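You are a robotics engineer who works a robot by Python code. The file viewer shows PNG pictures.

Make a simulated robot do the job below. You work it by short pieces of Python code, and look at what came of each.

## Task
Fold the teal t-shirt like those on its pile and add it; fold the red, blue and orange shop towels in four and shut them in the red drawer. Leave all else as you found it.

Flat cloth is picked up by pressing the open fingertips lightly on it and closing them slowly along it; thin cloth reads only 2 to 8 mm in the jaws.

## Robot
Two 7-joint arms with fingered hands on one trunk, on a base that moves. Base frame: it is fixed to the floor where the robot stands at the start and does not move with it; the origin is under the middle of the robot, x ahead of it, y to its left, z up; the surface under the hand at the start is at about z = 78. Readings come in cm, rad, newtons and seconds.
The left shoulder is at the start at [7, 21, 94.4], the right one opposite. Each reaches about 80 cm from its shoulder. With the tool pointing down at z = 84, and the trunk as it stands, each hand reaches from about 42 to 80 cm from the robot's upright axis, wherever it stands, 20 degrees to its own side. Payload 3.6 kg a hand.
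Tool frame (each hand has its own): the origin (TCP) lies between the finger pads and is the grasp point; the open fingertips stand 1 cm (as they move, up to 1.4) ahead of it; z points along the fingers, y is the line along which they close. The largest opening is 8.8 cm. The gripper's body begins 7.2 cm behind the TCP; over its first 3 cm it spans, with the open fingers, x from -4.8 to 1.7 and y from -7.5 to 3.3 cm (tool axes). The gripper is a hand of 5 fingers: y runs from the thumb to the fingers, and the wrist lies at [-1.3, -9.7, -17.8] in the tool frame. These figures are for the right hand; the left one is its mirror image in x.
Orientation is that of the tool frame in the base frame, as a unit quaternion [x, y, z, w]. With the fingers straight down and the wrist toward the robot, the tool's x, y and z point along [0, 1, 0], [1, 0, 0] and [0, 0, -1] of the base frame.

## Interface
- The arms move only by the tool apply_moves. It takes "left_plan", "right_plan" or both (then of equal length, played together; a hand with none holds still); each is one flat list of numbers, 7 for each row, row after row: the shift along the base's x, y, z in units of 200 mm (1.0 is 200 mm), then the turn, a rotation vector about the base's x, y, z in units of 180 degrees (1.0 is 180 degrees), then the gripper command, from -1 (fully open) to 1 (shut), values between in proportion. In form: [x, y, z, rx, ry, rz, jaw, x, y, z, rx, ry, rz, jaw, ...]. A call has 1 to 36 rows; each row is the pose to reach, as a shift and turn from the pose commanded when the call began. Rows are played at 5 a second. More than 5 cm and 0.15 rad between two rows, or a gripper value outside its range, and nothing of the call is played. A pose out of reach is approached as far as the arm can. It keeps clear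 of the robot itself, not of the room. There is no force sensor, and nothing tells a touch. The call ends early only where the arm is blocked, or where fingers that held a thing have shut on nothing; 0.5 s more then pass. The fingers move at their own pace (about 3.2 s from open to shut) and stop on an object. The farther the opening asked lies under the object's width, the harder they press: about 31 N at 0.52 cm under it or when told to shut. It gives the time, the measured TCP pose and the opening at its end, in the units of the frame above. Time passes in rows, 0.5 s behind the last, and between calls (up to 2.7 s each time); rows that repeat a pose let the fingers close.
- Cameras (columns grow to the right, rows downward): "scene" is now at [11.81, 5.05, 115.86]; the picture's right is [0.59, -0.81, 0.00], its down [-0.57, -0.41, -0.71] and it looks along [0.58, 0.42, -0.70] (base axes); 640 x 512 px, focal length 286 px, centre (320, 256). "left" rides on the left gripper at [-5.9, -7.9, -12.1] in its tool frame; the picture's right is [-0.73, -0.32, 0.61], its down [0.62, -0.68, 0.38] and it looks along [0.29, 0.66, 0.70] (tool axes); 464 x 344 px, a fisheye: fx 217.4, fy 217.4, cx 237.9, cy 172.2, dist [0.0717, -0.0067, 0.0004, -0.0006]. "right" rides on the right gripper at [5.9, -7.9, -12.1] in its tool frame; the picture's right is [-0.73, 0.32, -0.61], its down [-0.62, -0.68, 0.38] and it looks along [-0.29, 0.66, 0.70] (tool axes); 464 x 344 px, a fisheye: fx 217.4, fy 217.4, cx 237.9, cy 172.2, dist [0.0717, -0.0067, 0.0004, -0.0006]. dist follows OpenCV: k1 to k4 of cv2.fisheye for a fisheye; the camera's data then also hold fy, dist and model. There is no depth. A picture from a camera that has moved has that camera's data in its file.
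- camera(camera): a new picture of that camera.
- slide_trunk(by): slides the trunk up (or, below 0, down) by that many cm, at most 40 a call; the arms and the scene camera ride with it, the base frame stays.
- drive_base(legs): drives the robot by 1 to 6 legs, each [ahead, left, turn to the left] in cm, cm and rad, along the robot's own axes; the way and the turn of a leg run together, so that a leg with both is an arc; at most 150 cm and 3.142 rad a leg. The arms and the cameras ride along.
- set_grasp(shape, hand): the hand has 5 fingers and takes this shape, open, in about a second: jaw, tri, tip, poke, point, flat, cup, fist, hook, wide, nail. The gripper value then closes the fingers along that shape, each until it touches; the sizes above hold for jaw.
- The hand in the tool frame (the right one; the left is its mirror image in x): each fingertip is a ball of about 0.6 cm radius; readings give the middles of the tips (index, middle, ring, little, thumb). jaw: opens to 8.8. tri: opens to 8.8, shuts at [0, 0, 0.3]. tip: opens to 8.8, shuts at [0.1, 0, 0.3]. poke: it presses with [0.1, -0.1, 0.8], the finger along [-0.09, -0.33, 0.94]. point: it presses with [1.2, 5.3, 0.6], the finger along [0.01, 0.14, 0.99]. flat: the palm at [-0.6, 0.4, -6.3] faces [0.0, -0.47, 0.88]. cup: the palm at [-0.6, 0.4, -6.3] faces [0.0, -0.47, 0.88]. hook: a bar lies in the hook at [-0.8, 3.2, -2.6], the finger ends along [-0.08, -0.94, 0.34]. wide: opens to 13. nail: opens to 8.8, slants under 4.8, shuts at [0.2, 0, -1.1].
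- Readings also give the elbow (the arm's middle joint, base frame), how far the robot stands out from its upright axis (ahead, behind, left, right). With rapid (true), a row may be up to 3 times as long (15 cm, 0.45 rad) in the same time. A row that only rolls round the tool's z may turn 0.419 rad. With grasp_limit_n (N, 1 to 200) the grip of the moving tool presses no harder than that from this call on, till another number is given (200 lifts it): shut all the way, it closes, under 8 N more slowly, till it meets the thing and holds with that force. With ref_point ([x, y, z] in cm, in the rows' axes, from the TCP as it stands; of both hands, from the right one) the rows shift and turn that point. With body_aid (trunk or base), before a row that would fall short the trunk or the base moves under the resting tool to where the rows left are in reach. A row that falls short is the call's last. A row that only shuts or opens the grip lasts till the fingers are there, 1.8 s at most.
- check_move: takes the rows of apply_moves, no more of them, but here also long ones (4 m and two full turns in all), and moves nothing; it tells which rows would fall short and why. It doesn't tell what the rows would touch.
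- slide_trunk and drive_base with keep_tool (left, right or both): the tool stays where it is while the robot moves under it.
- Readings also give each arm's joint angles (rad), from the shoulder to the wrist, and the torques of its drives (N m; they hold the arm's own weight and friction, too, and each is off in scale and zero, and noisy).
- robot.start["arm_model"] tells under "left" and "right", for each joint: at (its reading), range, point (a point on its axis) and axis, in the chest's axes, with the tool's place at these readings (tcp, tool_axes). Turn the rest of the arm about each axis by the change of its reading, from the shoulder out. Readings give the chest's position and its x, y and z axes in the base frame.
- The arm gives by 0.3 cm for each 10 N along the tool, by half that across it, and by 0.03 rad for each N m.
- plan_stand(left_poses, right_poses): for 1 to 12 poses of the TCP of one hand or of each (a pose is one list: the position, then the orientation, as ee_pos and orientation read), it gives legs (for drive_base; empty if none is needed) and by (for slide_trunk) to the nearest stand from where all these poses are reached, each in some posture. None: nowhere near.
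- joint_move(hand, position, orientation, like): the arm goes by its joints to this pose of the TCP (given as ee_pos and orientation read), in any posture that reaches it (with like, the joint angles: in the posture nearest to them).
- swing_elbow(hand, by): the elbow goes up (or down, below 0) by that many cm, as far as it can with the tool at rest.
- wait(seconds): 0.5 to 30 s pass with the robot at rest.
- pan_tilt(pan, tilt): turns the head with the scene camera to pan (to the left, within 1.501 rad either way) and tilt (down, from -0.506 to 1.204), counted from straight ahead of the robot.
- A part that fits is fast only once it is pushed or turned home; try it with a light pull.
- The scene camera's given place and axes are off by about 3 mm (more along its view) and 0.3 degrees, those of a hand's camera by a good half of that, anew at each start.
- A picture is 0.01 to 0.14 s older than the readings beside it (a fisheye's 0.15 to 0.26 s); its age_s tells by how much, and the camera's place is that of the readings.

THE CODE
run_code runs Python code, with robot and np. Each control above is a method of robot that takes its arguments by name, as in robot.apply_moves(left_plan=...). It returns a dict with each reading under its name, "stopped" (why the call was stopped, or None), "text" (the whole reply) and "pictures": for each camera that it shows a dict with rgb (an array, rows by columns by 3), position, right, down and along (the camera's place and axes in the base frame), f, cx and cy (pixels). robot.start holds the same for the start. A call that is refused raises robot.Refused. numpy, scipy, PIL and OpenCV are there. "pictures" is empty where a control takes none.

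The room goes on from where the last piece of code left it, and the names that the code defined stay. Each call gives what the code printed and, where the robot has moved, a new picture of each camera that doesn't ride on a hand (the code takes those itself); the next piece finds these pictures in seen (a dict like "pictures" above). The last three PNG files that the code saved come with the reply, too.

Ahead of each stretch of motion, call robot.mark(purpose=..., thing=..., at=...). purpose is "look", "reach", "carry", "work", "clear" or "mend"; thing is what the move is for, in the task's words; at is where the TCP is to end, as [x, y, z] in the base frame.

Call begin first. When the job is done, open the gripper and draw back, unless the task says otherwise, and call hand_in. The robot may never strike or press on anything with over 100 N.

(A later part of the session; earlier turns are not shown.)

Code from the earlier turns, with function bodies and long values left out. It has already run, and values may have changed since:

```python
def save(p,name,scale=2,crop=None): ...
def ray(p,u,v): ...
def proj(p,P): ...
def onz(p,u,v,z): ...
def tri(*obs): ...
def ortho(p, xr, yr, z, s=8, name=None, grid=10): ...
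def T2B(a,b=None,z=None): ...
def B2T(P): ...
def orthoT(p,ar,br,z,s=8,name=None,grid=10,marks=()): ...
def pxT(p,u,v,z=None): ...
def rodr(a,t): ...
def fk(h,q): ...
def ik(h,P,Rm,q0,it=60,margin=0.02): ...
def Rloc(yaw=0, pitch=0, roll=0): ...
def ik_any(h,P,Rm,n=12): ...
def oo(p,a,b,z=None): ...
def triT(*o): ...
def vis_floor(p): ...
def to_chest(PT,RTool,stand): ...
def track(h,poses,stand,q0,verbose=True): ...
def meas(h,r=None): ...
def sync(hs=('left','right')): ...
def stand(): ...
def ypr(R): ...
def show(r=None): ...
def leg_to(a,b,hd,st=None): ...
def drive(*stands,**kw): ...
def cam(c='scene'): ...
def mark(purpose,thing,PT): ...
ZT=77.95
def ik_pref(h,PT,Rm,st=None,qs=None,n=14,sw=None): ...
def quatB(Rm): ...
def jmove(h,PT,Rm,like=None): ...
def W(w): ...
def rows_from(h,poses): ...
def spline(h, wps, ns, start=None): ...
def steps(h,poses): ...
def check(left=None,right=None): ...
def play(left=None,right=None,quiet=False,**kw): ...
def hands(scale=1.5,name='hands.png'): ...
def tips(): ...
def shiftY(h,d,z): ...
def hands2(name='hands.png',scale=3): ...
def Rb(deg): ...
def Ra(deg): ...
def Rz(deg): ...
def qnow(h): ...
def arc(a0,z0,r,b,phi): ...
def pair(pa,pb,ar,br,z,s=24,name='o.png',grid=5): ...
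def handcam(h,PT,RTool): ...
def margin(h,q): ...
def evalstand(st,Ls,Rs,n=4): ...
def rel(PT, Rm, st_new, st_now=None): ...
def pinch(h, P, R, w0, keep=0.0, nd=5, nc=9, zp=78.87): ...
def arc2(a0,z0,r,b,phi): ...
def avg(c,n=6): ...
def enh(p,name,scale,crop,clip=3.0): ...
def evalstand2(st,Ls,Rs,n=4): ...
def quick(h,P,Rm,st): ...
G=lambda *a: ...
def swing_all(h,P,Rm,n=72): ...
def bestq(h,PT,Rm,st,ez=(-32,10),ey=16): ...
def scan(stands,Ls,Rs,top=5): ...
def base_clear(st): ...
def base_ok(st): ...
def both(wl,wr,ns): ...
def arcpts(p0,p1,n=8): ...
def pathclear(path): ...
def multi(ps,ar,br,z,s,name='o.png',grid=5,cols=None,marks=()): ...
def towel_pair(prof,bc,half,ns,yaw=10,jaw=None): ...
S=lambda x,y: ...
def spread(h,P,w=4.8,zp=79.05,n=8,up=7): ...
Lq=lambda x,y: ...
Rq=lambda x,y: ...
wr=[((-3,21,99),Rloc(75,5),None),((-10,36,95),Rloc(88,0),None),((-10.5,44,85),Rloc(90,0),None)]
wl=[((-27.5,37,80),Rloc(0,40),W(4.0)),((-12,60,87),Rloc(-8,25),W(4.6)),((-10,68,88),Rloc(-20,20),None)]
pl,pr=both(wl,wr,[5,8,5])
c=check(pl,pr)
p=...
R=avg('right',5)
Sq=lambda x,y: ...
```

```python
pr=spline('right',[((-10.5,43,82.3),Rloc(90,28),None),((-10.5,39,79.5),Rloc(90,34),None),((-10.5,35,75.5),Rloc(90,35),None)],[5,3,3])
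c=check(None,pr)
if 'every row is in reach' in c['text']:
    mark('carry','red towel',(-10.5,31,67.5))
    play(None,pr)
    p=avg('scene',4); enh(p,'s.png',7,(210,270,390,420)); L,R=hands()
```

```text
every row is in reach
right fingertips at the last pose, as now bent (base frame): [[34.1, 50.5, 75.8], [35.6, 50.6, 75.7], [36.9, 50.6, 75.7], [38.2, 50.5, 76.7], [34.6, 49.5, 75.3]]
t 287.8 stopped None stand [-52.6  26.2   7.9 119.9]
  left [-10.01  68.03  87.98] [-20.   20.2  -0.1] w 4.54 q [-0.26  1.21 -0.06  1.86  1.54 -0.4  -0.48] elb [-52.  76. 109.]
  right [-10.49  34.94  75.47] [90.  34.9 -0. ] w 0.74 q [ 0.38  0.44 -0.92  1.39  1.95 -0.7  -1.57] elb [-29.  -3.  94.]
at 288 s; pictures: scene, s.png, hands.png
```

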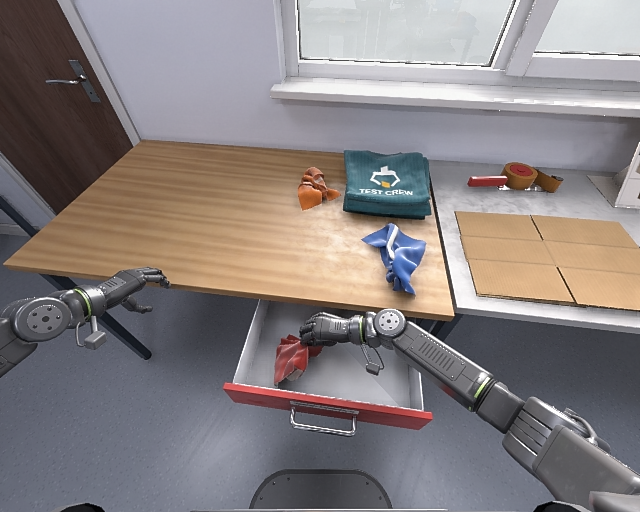

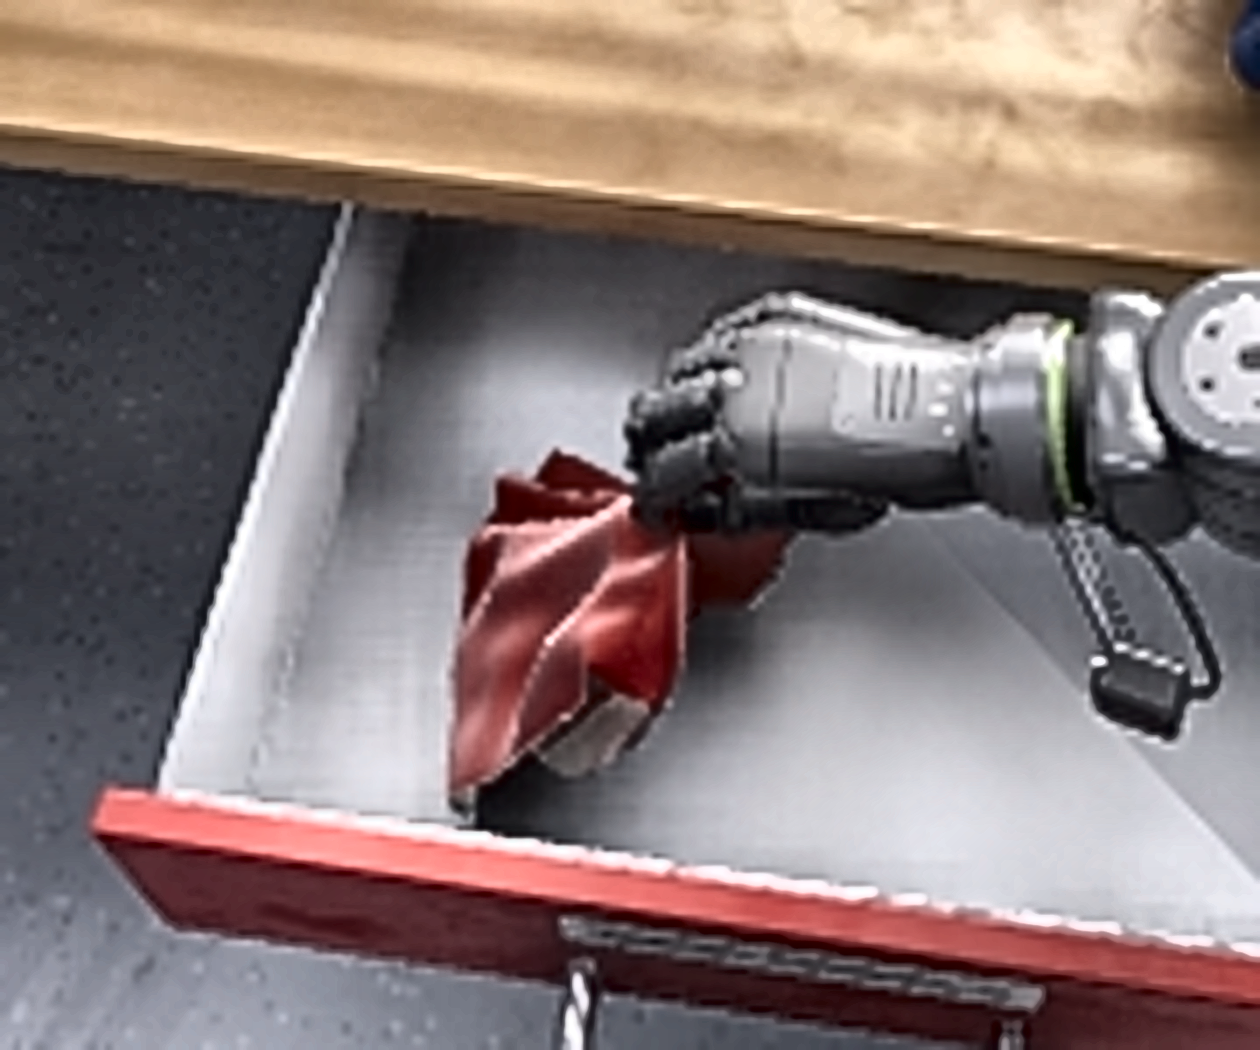

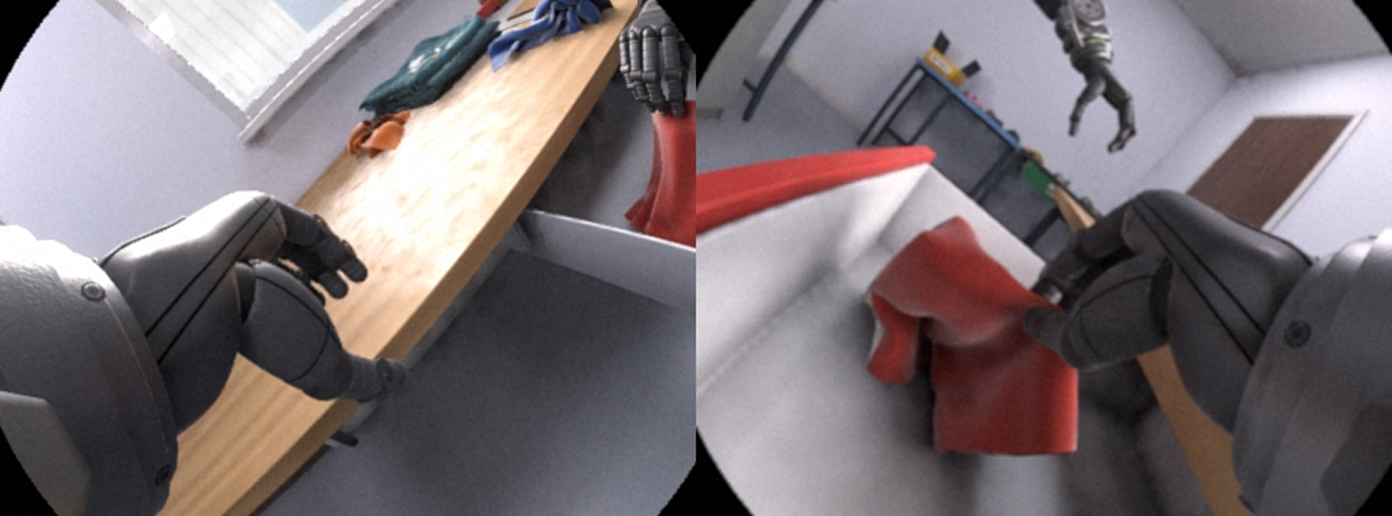

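```python
pr=spline('right',[((-10.5,42,87),Rloc(90,28),None),((-10.5,52,90.5),Rloc(90,25),None),((-10.5,57.5,87),Rloc(90,25),None),((-10.5,55,81.5),Rloc(90,32),None),((-10.5,46,78),Rloc(90,42),None),((-10.5,40.5,76.3),Rloc(90,45),None)],[5,4,3,3,5,3])
c=check(None,pr)
if 'every row is in reach' in c['text']:
    mark('mend','red towel',pr[-1][0])
    play(None,pr)
    p=avg('scene',4); enh(p,'s.png',7,(190,260,370,410)); L,R=hands()
```

```text
every row is in reach
right fingertips at the last pose, as now bent (base frame): [[32.9, 55.8, 76.7], [34.4, 55.9, 76.7], [35.7, 55.9, 76.6], [37.0, 55.6, 77.5], [33.4, 54.8, 76.1]]
t 293.1 stopped None stand [-52.6  26.2   7.9 119.9]
  left [-10.02  68.03  87.98] [-20.   20.2  -0.1] w 4.54 q [-0.26  1.21 -0.06  1.86  1.54 -0.4  -0.48] elb [-52.  76. 109.]
  right [-10.5   40.48  76.27] [90.3 44.8 -0.3] w 0.72 q [ 0.34  0.24 -0.81  1.21  2.06 -0.79 -1.8 ] elb [-30.   3.  92.]
at 293 s; pictures: scene, s.png, hands.png
```

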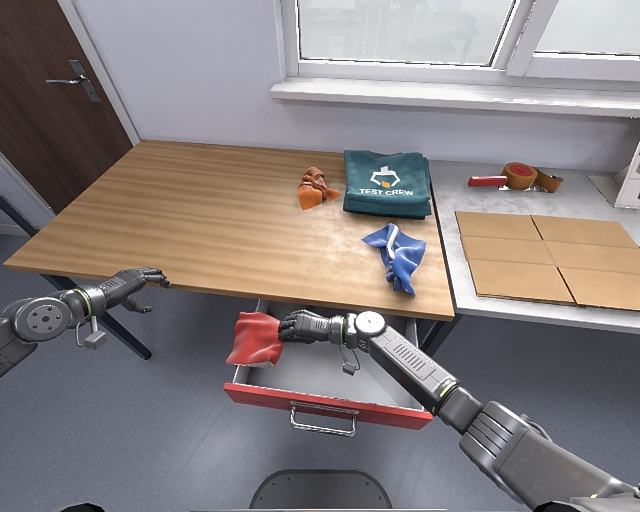

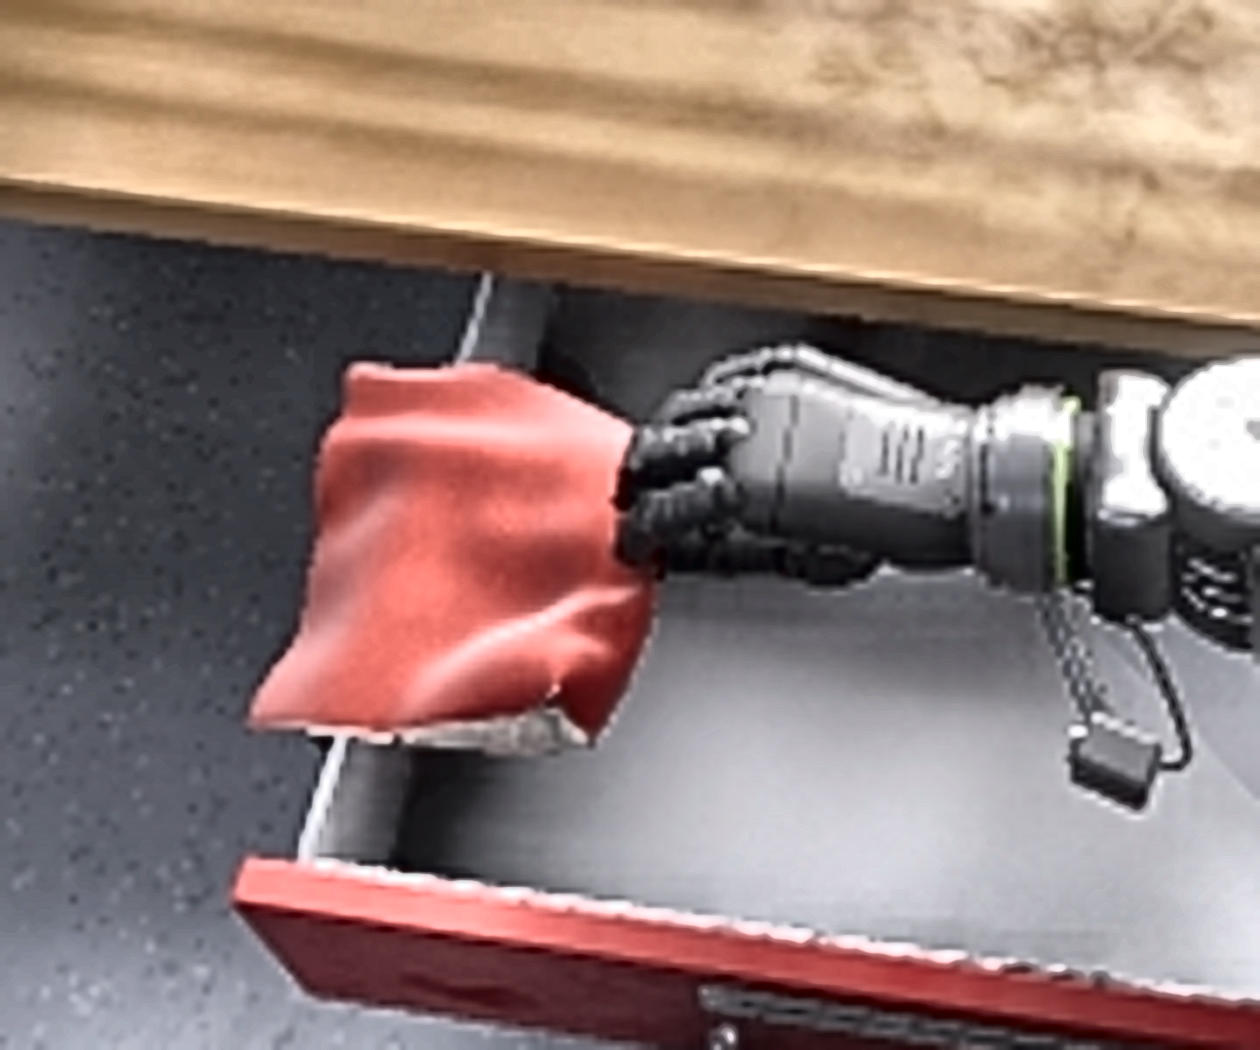

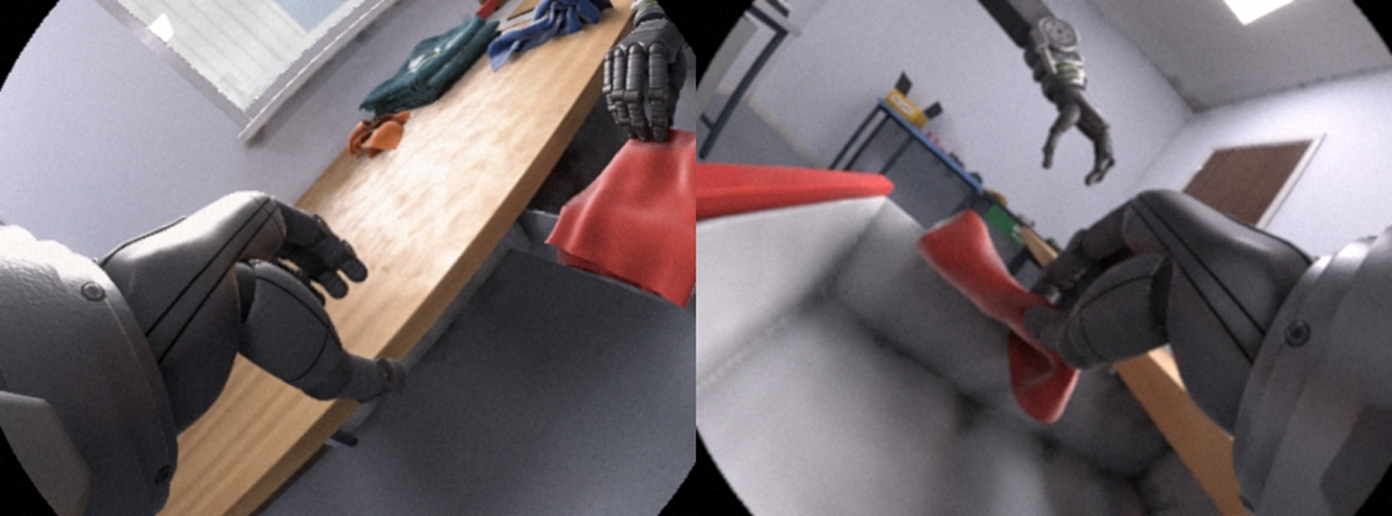

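```python
for z in (64.5,65,65.5,66): print(z,pxT(R,(830-696)/1.5,290/1.5,z).round(1))
pr=spline('right',[((-10.5,37.6,71.5),Rloc(90,40),None),((-10.5,35.3,68.3),Rloc(90,35),None),((-10.5,34.3,67.8),Rloc(90,35),None)],[4,3,2])
c=check(None,pr)
if 'every row is in reach' in c['text']:
    mark('carry','red towel',pr[-1][0])
    play(None,pr)
    p=avg('scene',4); enh(p,'s.png',7,(210,270,390,420)); R=avg('right',3); save(R,'r.png',2); orthoT(p,(-24,4),(20,54),66,25,'o.png',5)
```

```text
64.5 [-21.2  51.7  64.5]
65 [-21.1  50.8  65. ]
65.5 [-20.9  49.9  65.5]
66 [-20.7  49.1  66. ]
every row is in reach
right fingertips at the last pose, as now bent (base frame): [[34.2, 49.8, 68.1], [35.8, 50.0, 68.0], [37.1, 49.9, 68.0], [38.4, 49.8, 69.0], [34.8, 48.8, 67.6]]
t 295.6 stopped None stand [-52.6  26.2   7.9 119.9]
  left [-10.02  68.03  87.99] [-20.   20.2  -0.1] w 4.54 q [-0.26  1.21 -0.06  1.86  1.54 -0.4  -0.48] elb [-52.  76. 109.]
  right [-10.52  34.31  67.79] [90.2 35.  -0.2] w 0.7 q [ 0.33  0.26 -0.79  1.    2.01 -0.86 -1.92] elb [-30.   2.  92.]
at 296 s; pictures: scene, s.png, r.png, o.png
```

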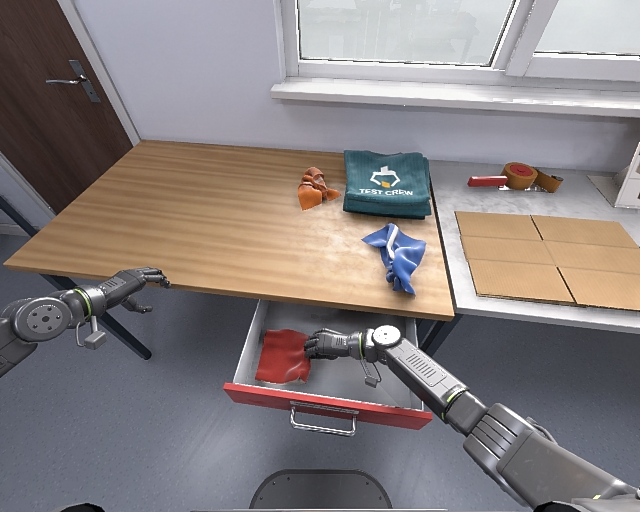

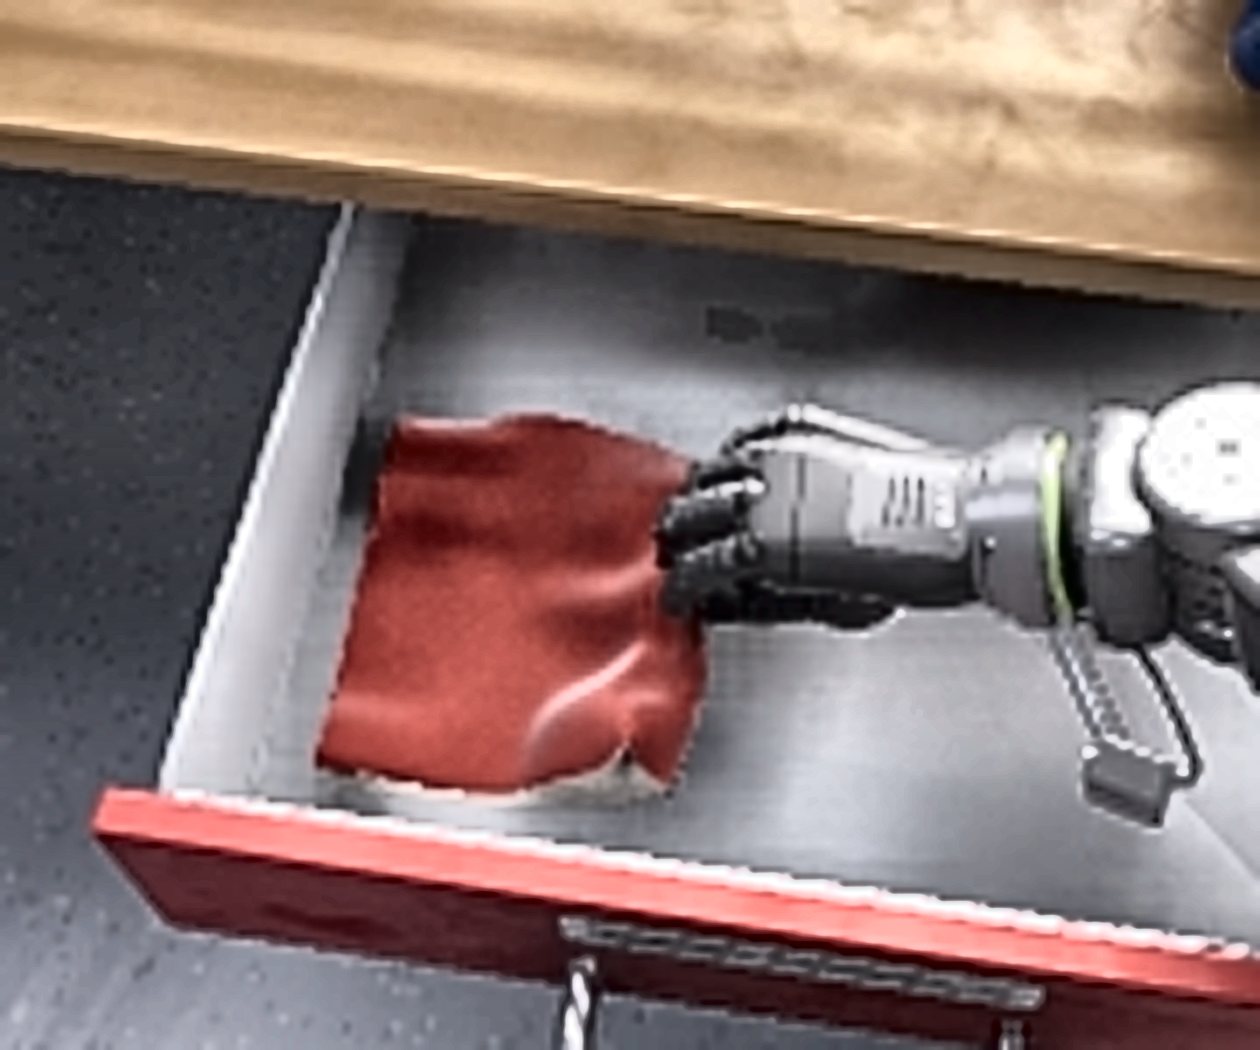

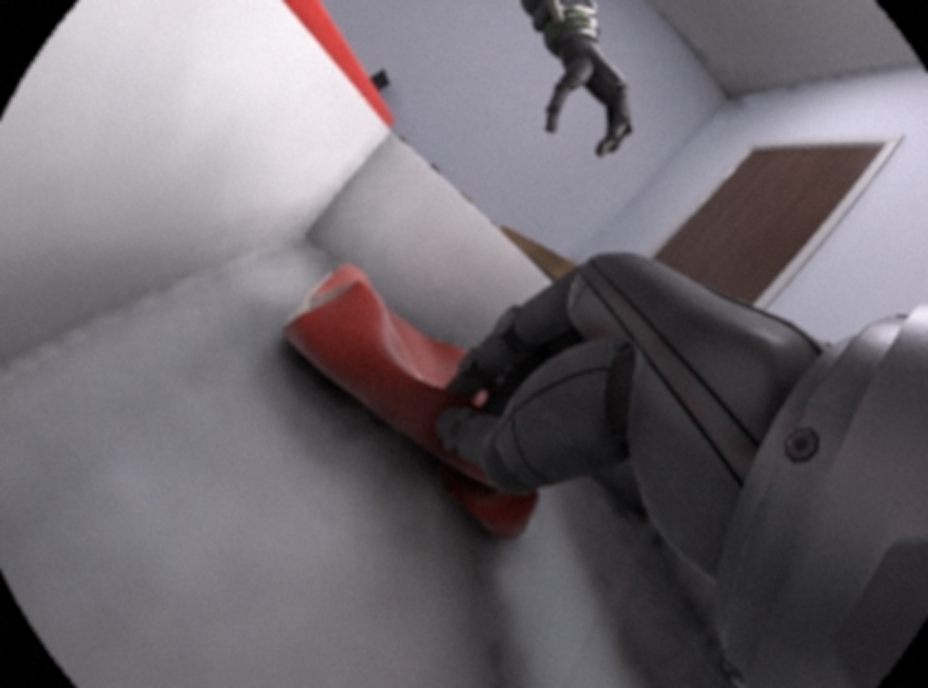

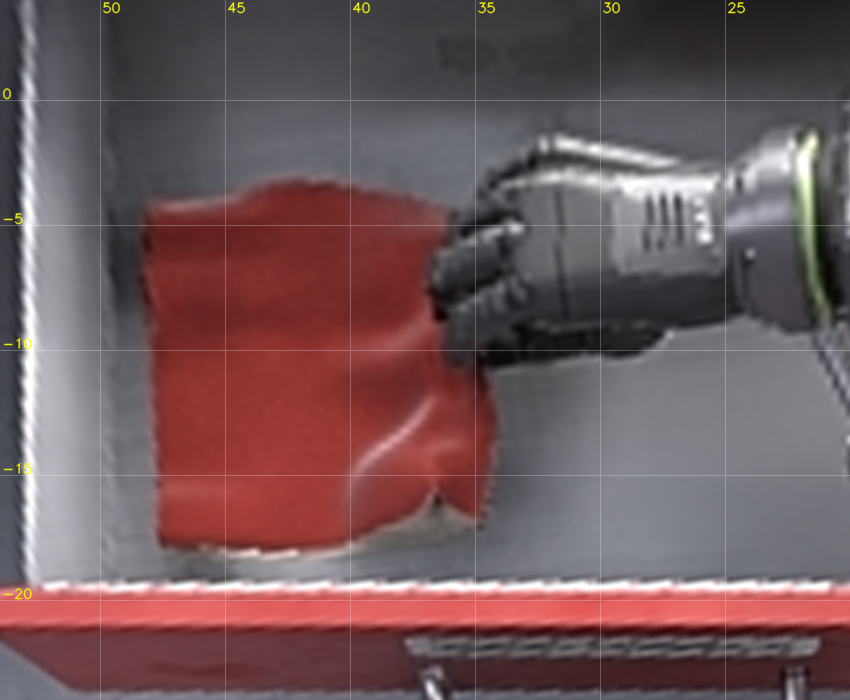

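```python
pr=spline('right',[((-10.5,35.0,67.7),None,None),((-10.5,34.7,67.7),None,W(2.6)),((-10.5,31.0,68.3),Rloc(90,28),W(3.0)),((-10.5,27.5,76),Rloc(85,20),W(4.0)),((-9,25,87),Rloc(60,15),W(4.6))],[2,4,4,4,5])
c=check(None,pr)
if 'every row is in reach' in c['text']:
    mark('clear','red towel',pr[-1][0])
    play(None,pr)
    p=avg('scene',4); R=avg('right',3); save(R,'r.png',2); multi([p,R],(-24,4),(24,54),66.5,22,'m.png',cols=2); orthoT(p,(-2,58),(-2,54),ZT+0.5,18,'o.png',5)
```

```text
every row is in reach
right fingertips at the last pose, as now bent (base frame): [[38.3, 41.4, 86.9], [39.7, 40.7, 87.0], [40.8, 40.0, 87.1], [41.9, 39.6, 88.1], [38.2, 40.1, 86.9]]
t 300.3 stopped None stand [-52.6  26.2   7.9 119.9]
  left [-9.99 68.01 87.99] [-20.1  20.2  -0.1] w 4.54 q [-0.26  1.21 -0.06  1.86  1.54 -0.4  -0.48] elb [-52.  76. 109.]
  right [-8.96 25.   86.99] [60.1 14.6  0. ] w 4.51 q [ 0.39  0.82 -0.84  2.15  0.75 -0.8   0.1 ] elb [-29. -13. 100.]
at 300 s; pictures: scene, r.png, m.png, o.png
```

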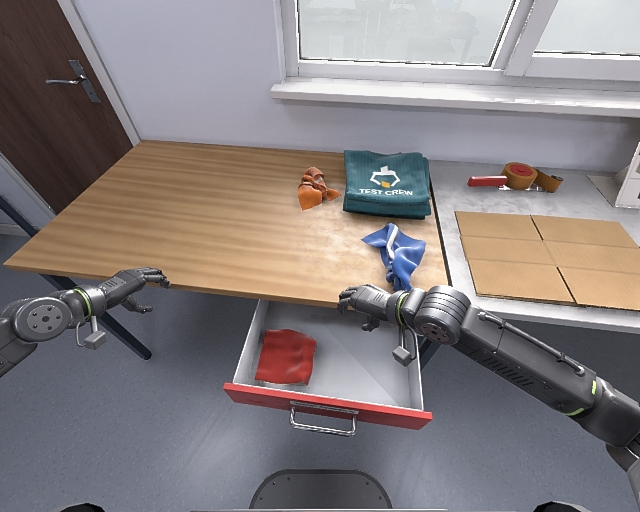

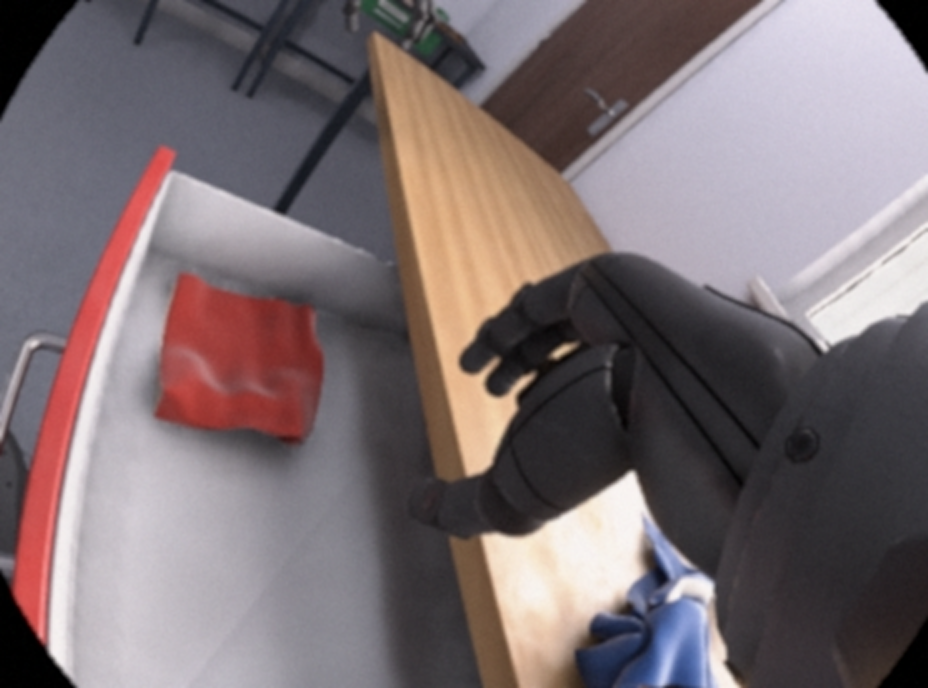

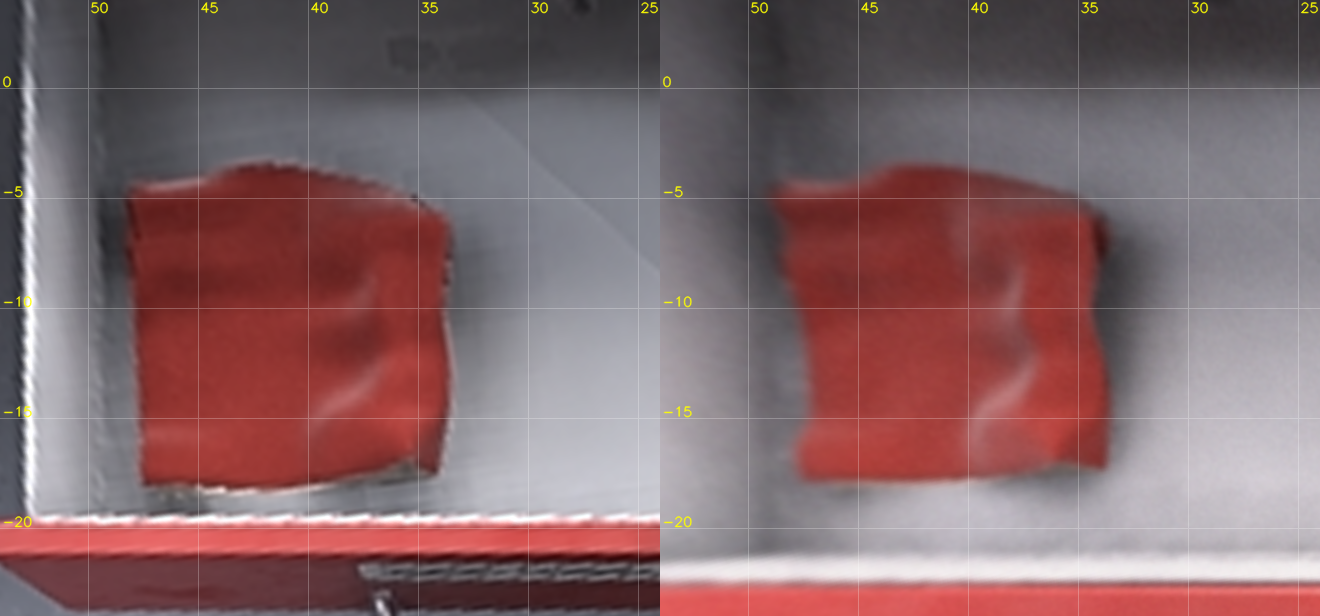

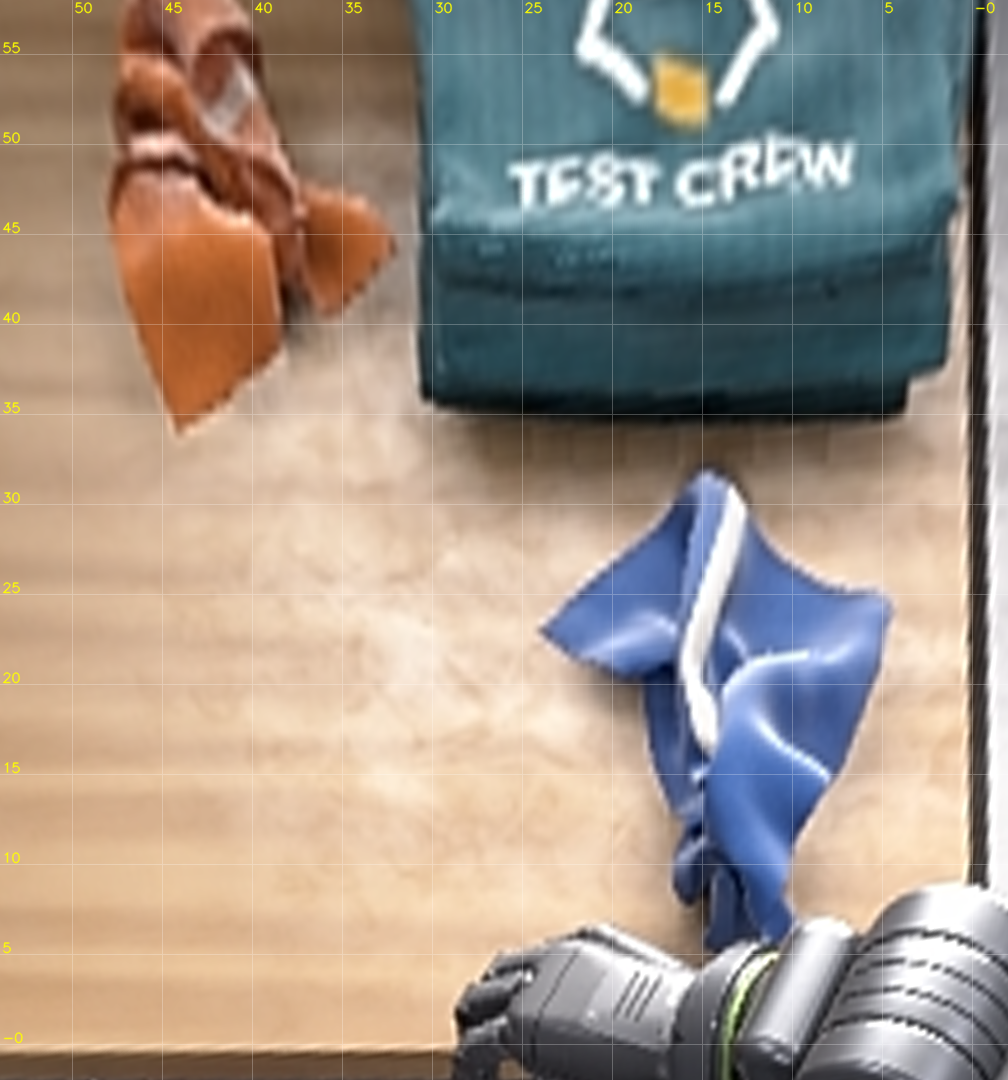

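```python
Ls=[((23.5,21.5,79),Rloc(20,0)),((24,30,79),Rloc(-10,0)),((28,38,107),Rloc(-10,35)),((1.5,38,85),Rloc(-10,6)),((13,38,79),Rloc(-10,0))]
Rs=[((22,6.5,79),Rloc(-10,0)),((28,12,107),Rloc(10,35)),((1.5,12,85),Rloc(10,6)),((13,12,79),Rloc(10,0))]
scan(G([-36,-39,-42,-45],[15,20,25],[0,5],[115,120,125]),Ls,Rs,top=10);
print('second fold, left hand / right hand')
scan(G([-36,-39,-42,-45],[15,20,25,30],[0],[120,125]),[((11,25,79),Rloc(-90,0)),((8,25,97),Rloc(-90,0))],[],top=5);
scan(G([-36,-39,-42,-45],[15,20,25,30],[0],[120,125]),[],[((11,25,79),Rloc(90,0)),((8,25,97),Rloc(90,0))],top=5);
print('lay via right rim')
scan(G([-42,-46,-50,-54],[15,20,25,30,35],[0,-10],[120,125]),[((-10.5,1,87),Rloc(-90,25)),((-10.5,13,78),Rloc(-90,42)),((-10.5,24,68),Rloc(-90,35))],[],top=5);
scan(G([-42,-46,-50,-54],[15,20,25,30,35],[0,-10],[120,125]),[],[((-10.5,1,87),Rloc(90,-10)),((-10.5,13,78),Rloc(90,-40)),((-10.5,24,68),Rloc(90,-40))],top=5);
```

```text
(0.28, (-45, 15, 0, 115), [0.56, 0.66, 0.28, 0.54, 0.46, 0.64, 0.9, 0.3, 0.71])
   (0.27, (-36, 15, 5, 125), [0.46, 0.37, 0.27, 0.44, 0.44, 0.8, 0.76, 0.3, 0.75])
   (0.26, (-36, 15, 0, 125), [0.5, 0.41, 0.27, 0.46, 0.44, 0.81, 0.68, 0.26, 0.75])
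   (0.26, (-39, 20, 0, 125), [0.59, 0.55, 0.26, 0.56, 0.36, 0.7, 0.74, 0.32, 0.71])
   (0.25, (-39, 15, 0, 125), [0.55, 0.49, 0.25, 0.52, 0.5, 0.74, 0.82, 0.34, 0.79])
   (0.24, (-36, 20, 0, 125), [0.54, 0.47, 0.29, 0.51, 0.41, 0.75, 0.66, 0.24, 0.65])
   (0.24, (-39, 15, 5, 125), [0.53, 0.45, 0.24, 0.49, 0.37, 0.6, 0.88, 0.39, 0.79])
   (0.24, (-42, 20, 0, 120), [0.58, 0.63, 0.24, 0.55, 0.35, 0.67, 0.78, 0.28, 0.68])
   (0.23, (-42, 15, 0, 125), [0.57, 0.57, 0.23, 0.59, 0.27, 0.5, 0.92, 0.42, 0.84])
   (0.22, (-42, 15, 0, 120), [0.55, 0.58, 0.22, 0.52, 0.48, 0.72, 0.88, 0.3, 0.75])
second fold, left hand / right hand
   (0.69, (-36, 25, 0, 125), [0.77, 0.69])
   (0.68, (-36, 30, 0, 120), [0.72, 0.68])
   (0.68, (-39, 25, 0, 125), [0.72, 0.68])
   (0.67, (-36, 30, 0, 125), [0.67, 0.73])
   (0.67, (-39, 20, 0, 125), [0.73, 0.67])
   (0.69, (-36, 25, 0, 125), [0.77, 0.69])
   (0.68, (-36, 20, 0, 120), [0.71, 0.68])
   (0.68, (-39, 25, 0, 125), [0.72, 0.68])
   (0.68, (-39, 30, 0, 125), [0.74, 0.68])
   (0.67, (-39, 25, 0, 120), [0.74, 0.67])
lay via right rim
   (0.68, (-42, 25, -10, 120), [0.68, 0.8, 0.7])
   (0.65, (-46, 25, -10, 120), [0.71, 0.83, 0.65])
   (0.6, (-42, 20, 0, 120), [0.67, 0.78, 0.6])
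   (0.59, (-42, 25, -10, 125), [0.68, 0.78, 0.59])
   (0.58, (-50, 25, -10, 120), [0.69, 0.77, 0.58])
   (0.46, (-54, 35, 0, 125), [0.52, 0.46, 0.52])
   (0.44, (-50, 35, -10, 125), [0.52, 0.44, 0.45])
   (0.43, (-50, 35, 0, 125), [0.55, 0.43, 0.49])
   (0.43, (-54, 30, 0, 125), [0.55, 0.43, 0.45])
   (0.41, (-46, 35, -10, 125), [0.53, 0.41, 0.45])
at 300 s; pictures: none, as the robot has not moved
```

```python
S3=(-41,19,0)
Pl,Rl_=rel((20,29,90),Rloc(-10,5),S3); Pr,Rr_=rel((20,2,90),Rloc(10,5),S3); print(Pl,Pr)
pl,pr=both([(Pl,Rl_,W(4.4))],[(Pr,Rr_,W(4.4))],[12])
c=check(pl,pr); pathclear([S3])
if 'every row is in reach' in c['text']:
    mark('reach','blue towel',(20,29,90))
    play(pl,pr); drive(S3)
    p=avg('scene',4); L=avg('left',4); R=avg('right',4)
    multi([p,L,R],(0,36),(-2,30),ZT+0.5,18,'m.png',cols=2); save(L,'l.png',3); save(R,'r.png',3)
```

```text
[ 6.44384913 44.52042981 90.        ] [10.17352163 17.77927158 90.        ]
every row is in reach
left fingertips at the last pose, as now bent (base frame): [[52.2, 62.8, 89.9], [51.9, 64.1, 89.9], [51.6, 65.5, 90.2], [51.5, 66.8, 91.3], [46.4, 62.2, 89.4]]
right fingertips at the last pose, as now bent (base frame): [[61.0, 39.4, 89.9], [61.7, 38.2, 89.9], [62.5, 36.9, 90.2], [63.2, 35.9, 91.2], [56.2, 35.9, 89.5]]
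(-41, 19, 0) [29.9, 28.5, 27.1, 25.8, 24.5, 23.3, 22.1, 20.8]
t 304.0 stopped None stand [-52.6  26.2   7.9 119.9]
  left [ 6.49 44.57 89.92] [-2.1  5.  -0.3] w 4.46 q [ 0.65  0.32 -0.62  1.63  0.32 -1.31  0.46] elb [-30.  59.  98.]
  right [10.21 17.76 89.95] [18.1  5.  -0. ] w 4.4 q [ 0.69  0.56 -0.69  1.66  0.51 -1.2   0.49] elb [-22.  -6. 100.]
t 306.0 stopped None stand [-40.9  19.2  -0.3 119.9]
  left [19.9  29.17 89.94] [-10.1   5.   -0.3] w 4.46 q [ 0.65  0.32 -0.62  1.63  0.32 -1.31  0.46] elb [-14.  48.  98.]
  right [19.89  2.12 89.94] [10.3  5.  -0. ] w 4.4 q [ 0.69  0.56 -0.69  1.66  0.51 -1.2   0.49] elb [-15. -17. 100.]
at 306 s; pictures: scene, m.png, l.png, r.png
```

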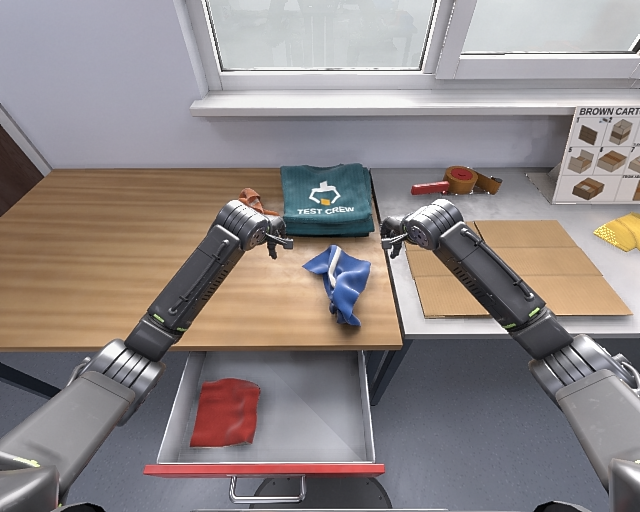

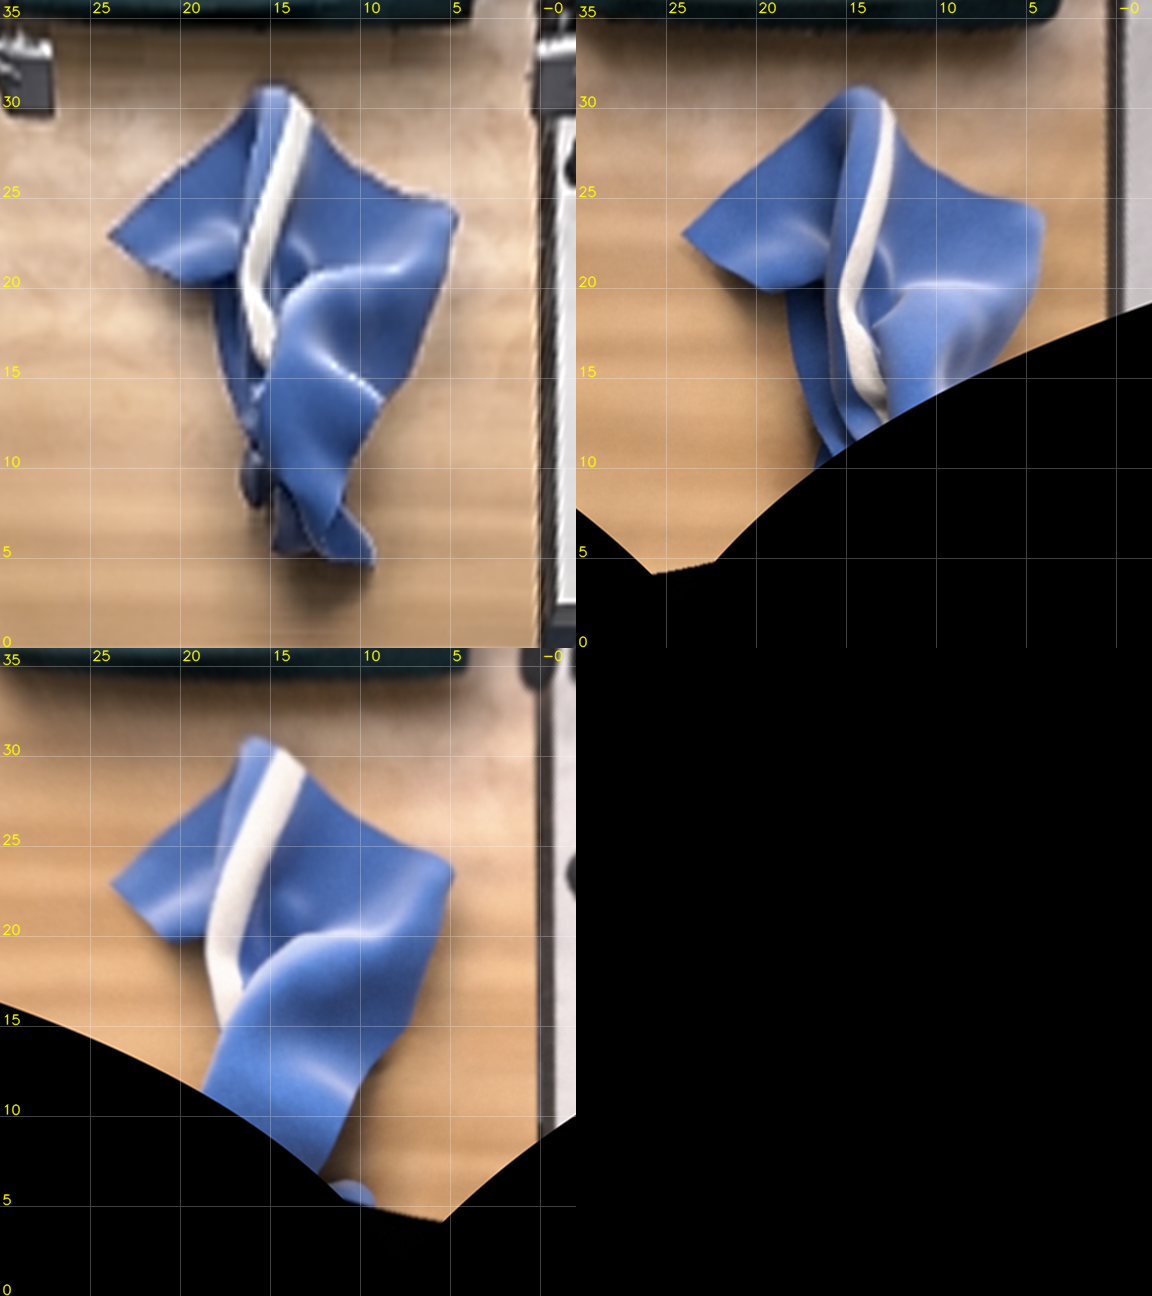

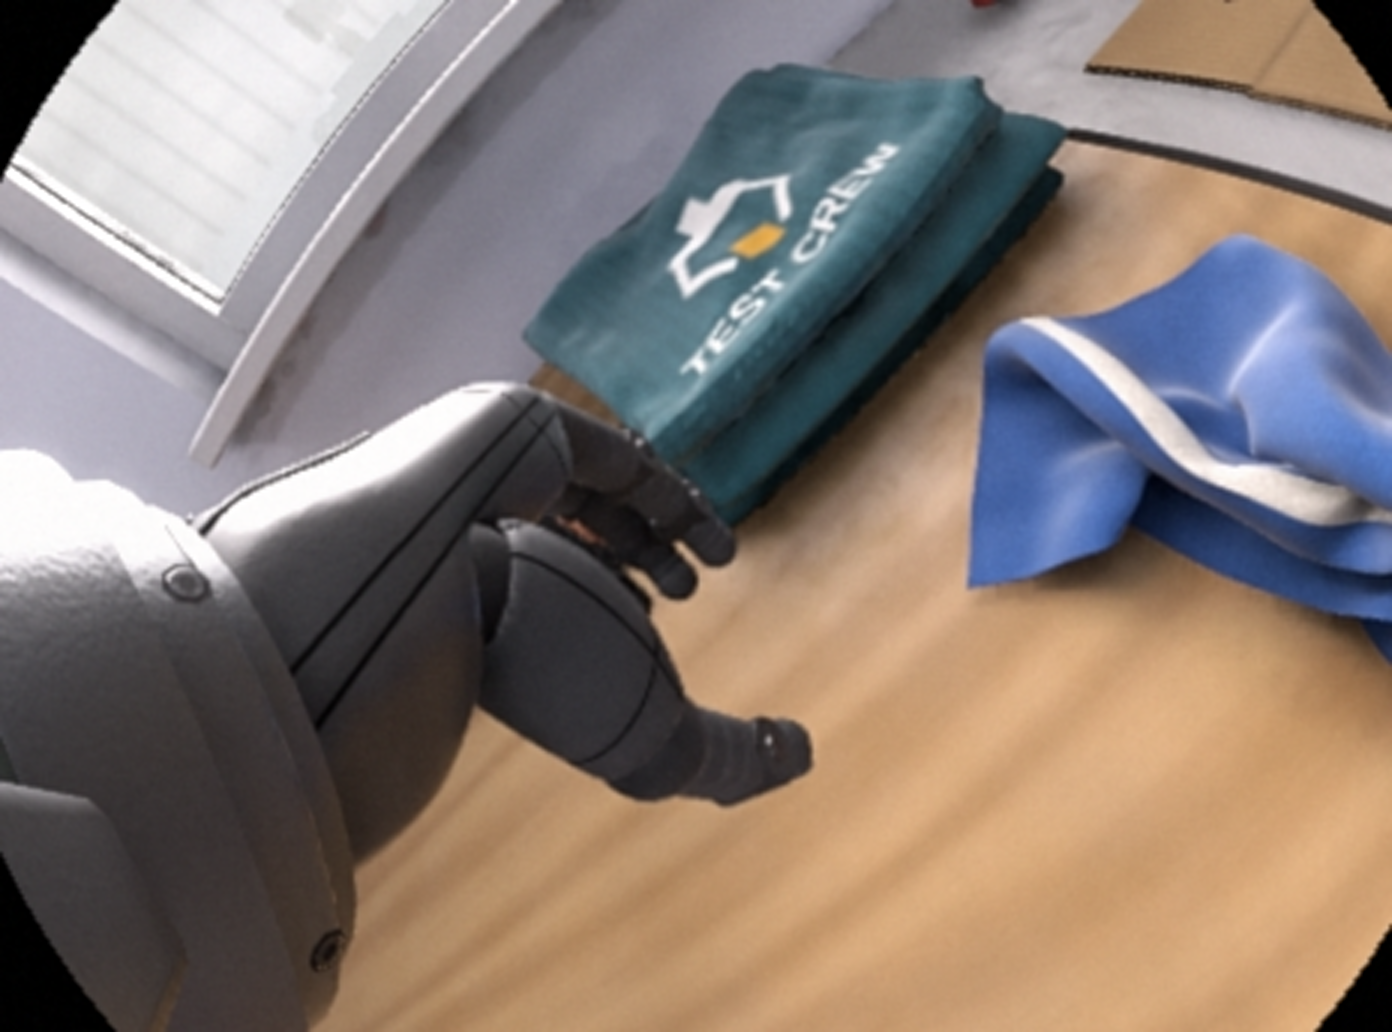

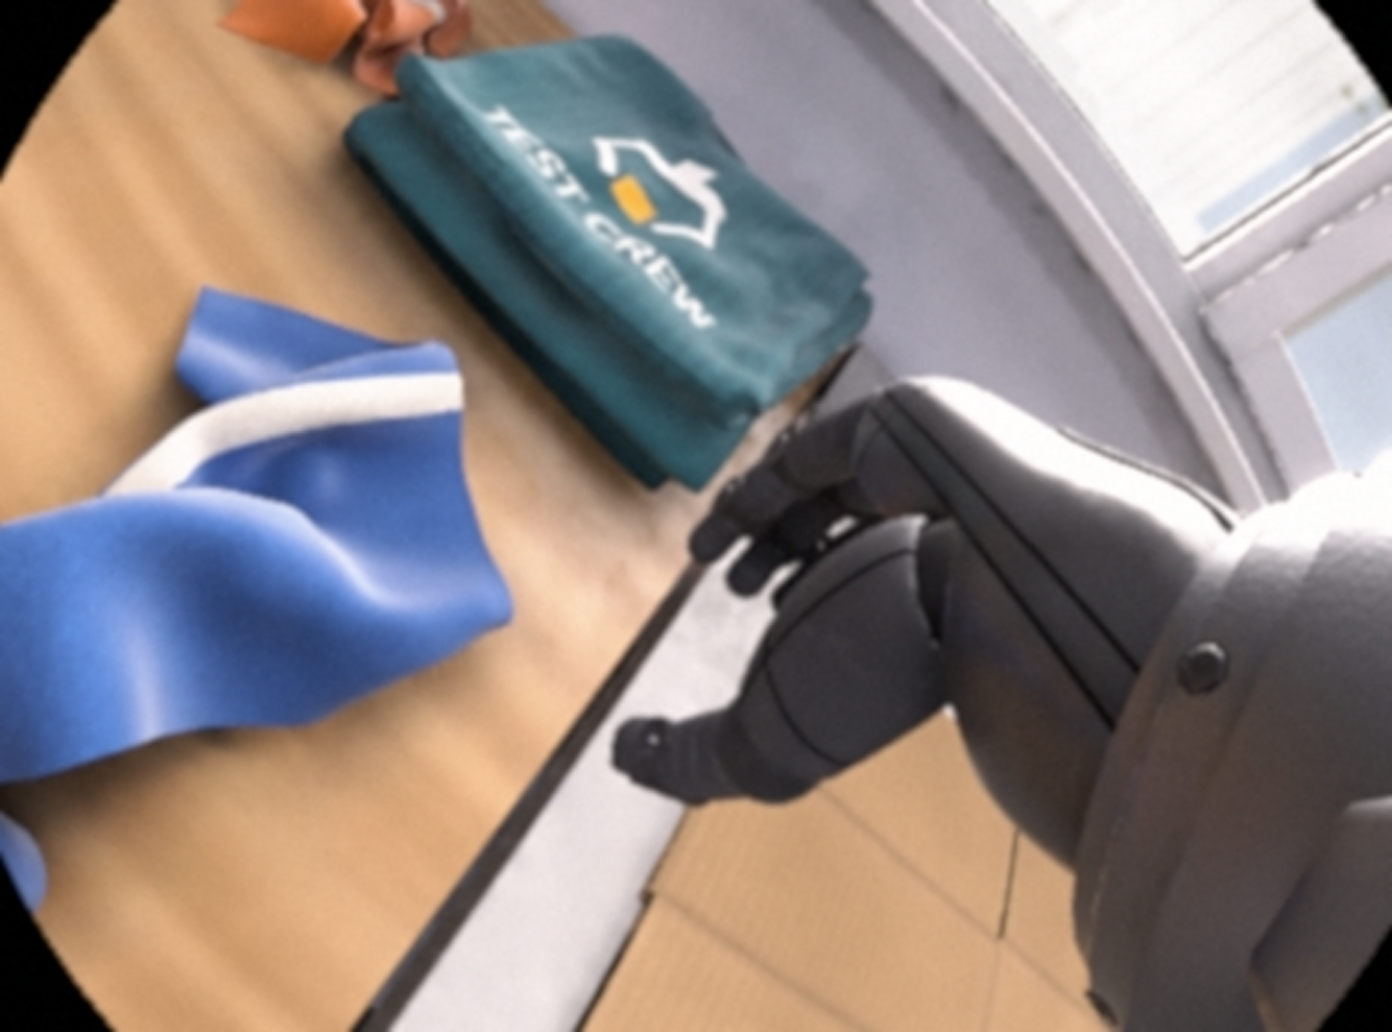

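```python
R=avg('right',8); L=avg('left',6); p=avg('scene',8)
enh(R,'r.png',7,(0,85,190,290)); enh(p,'s.png',11,(295,238,385,335)); enh(L,'l.png',7,(310,60,464,230))
```

```text
at 306 s; pictures: r.png, s.png, l.png
```

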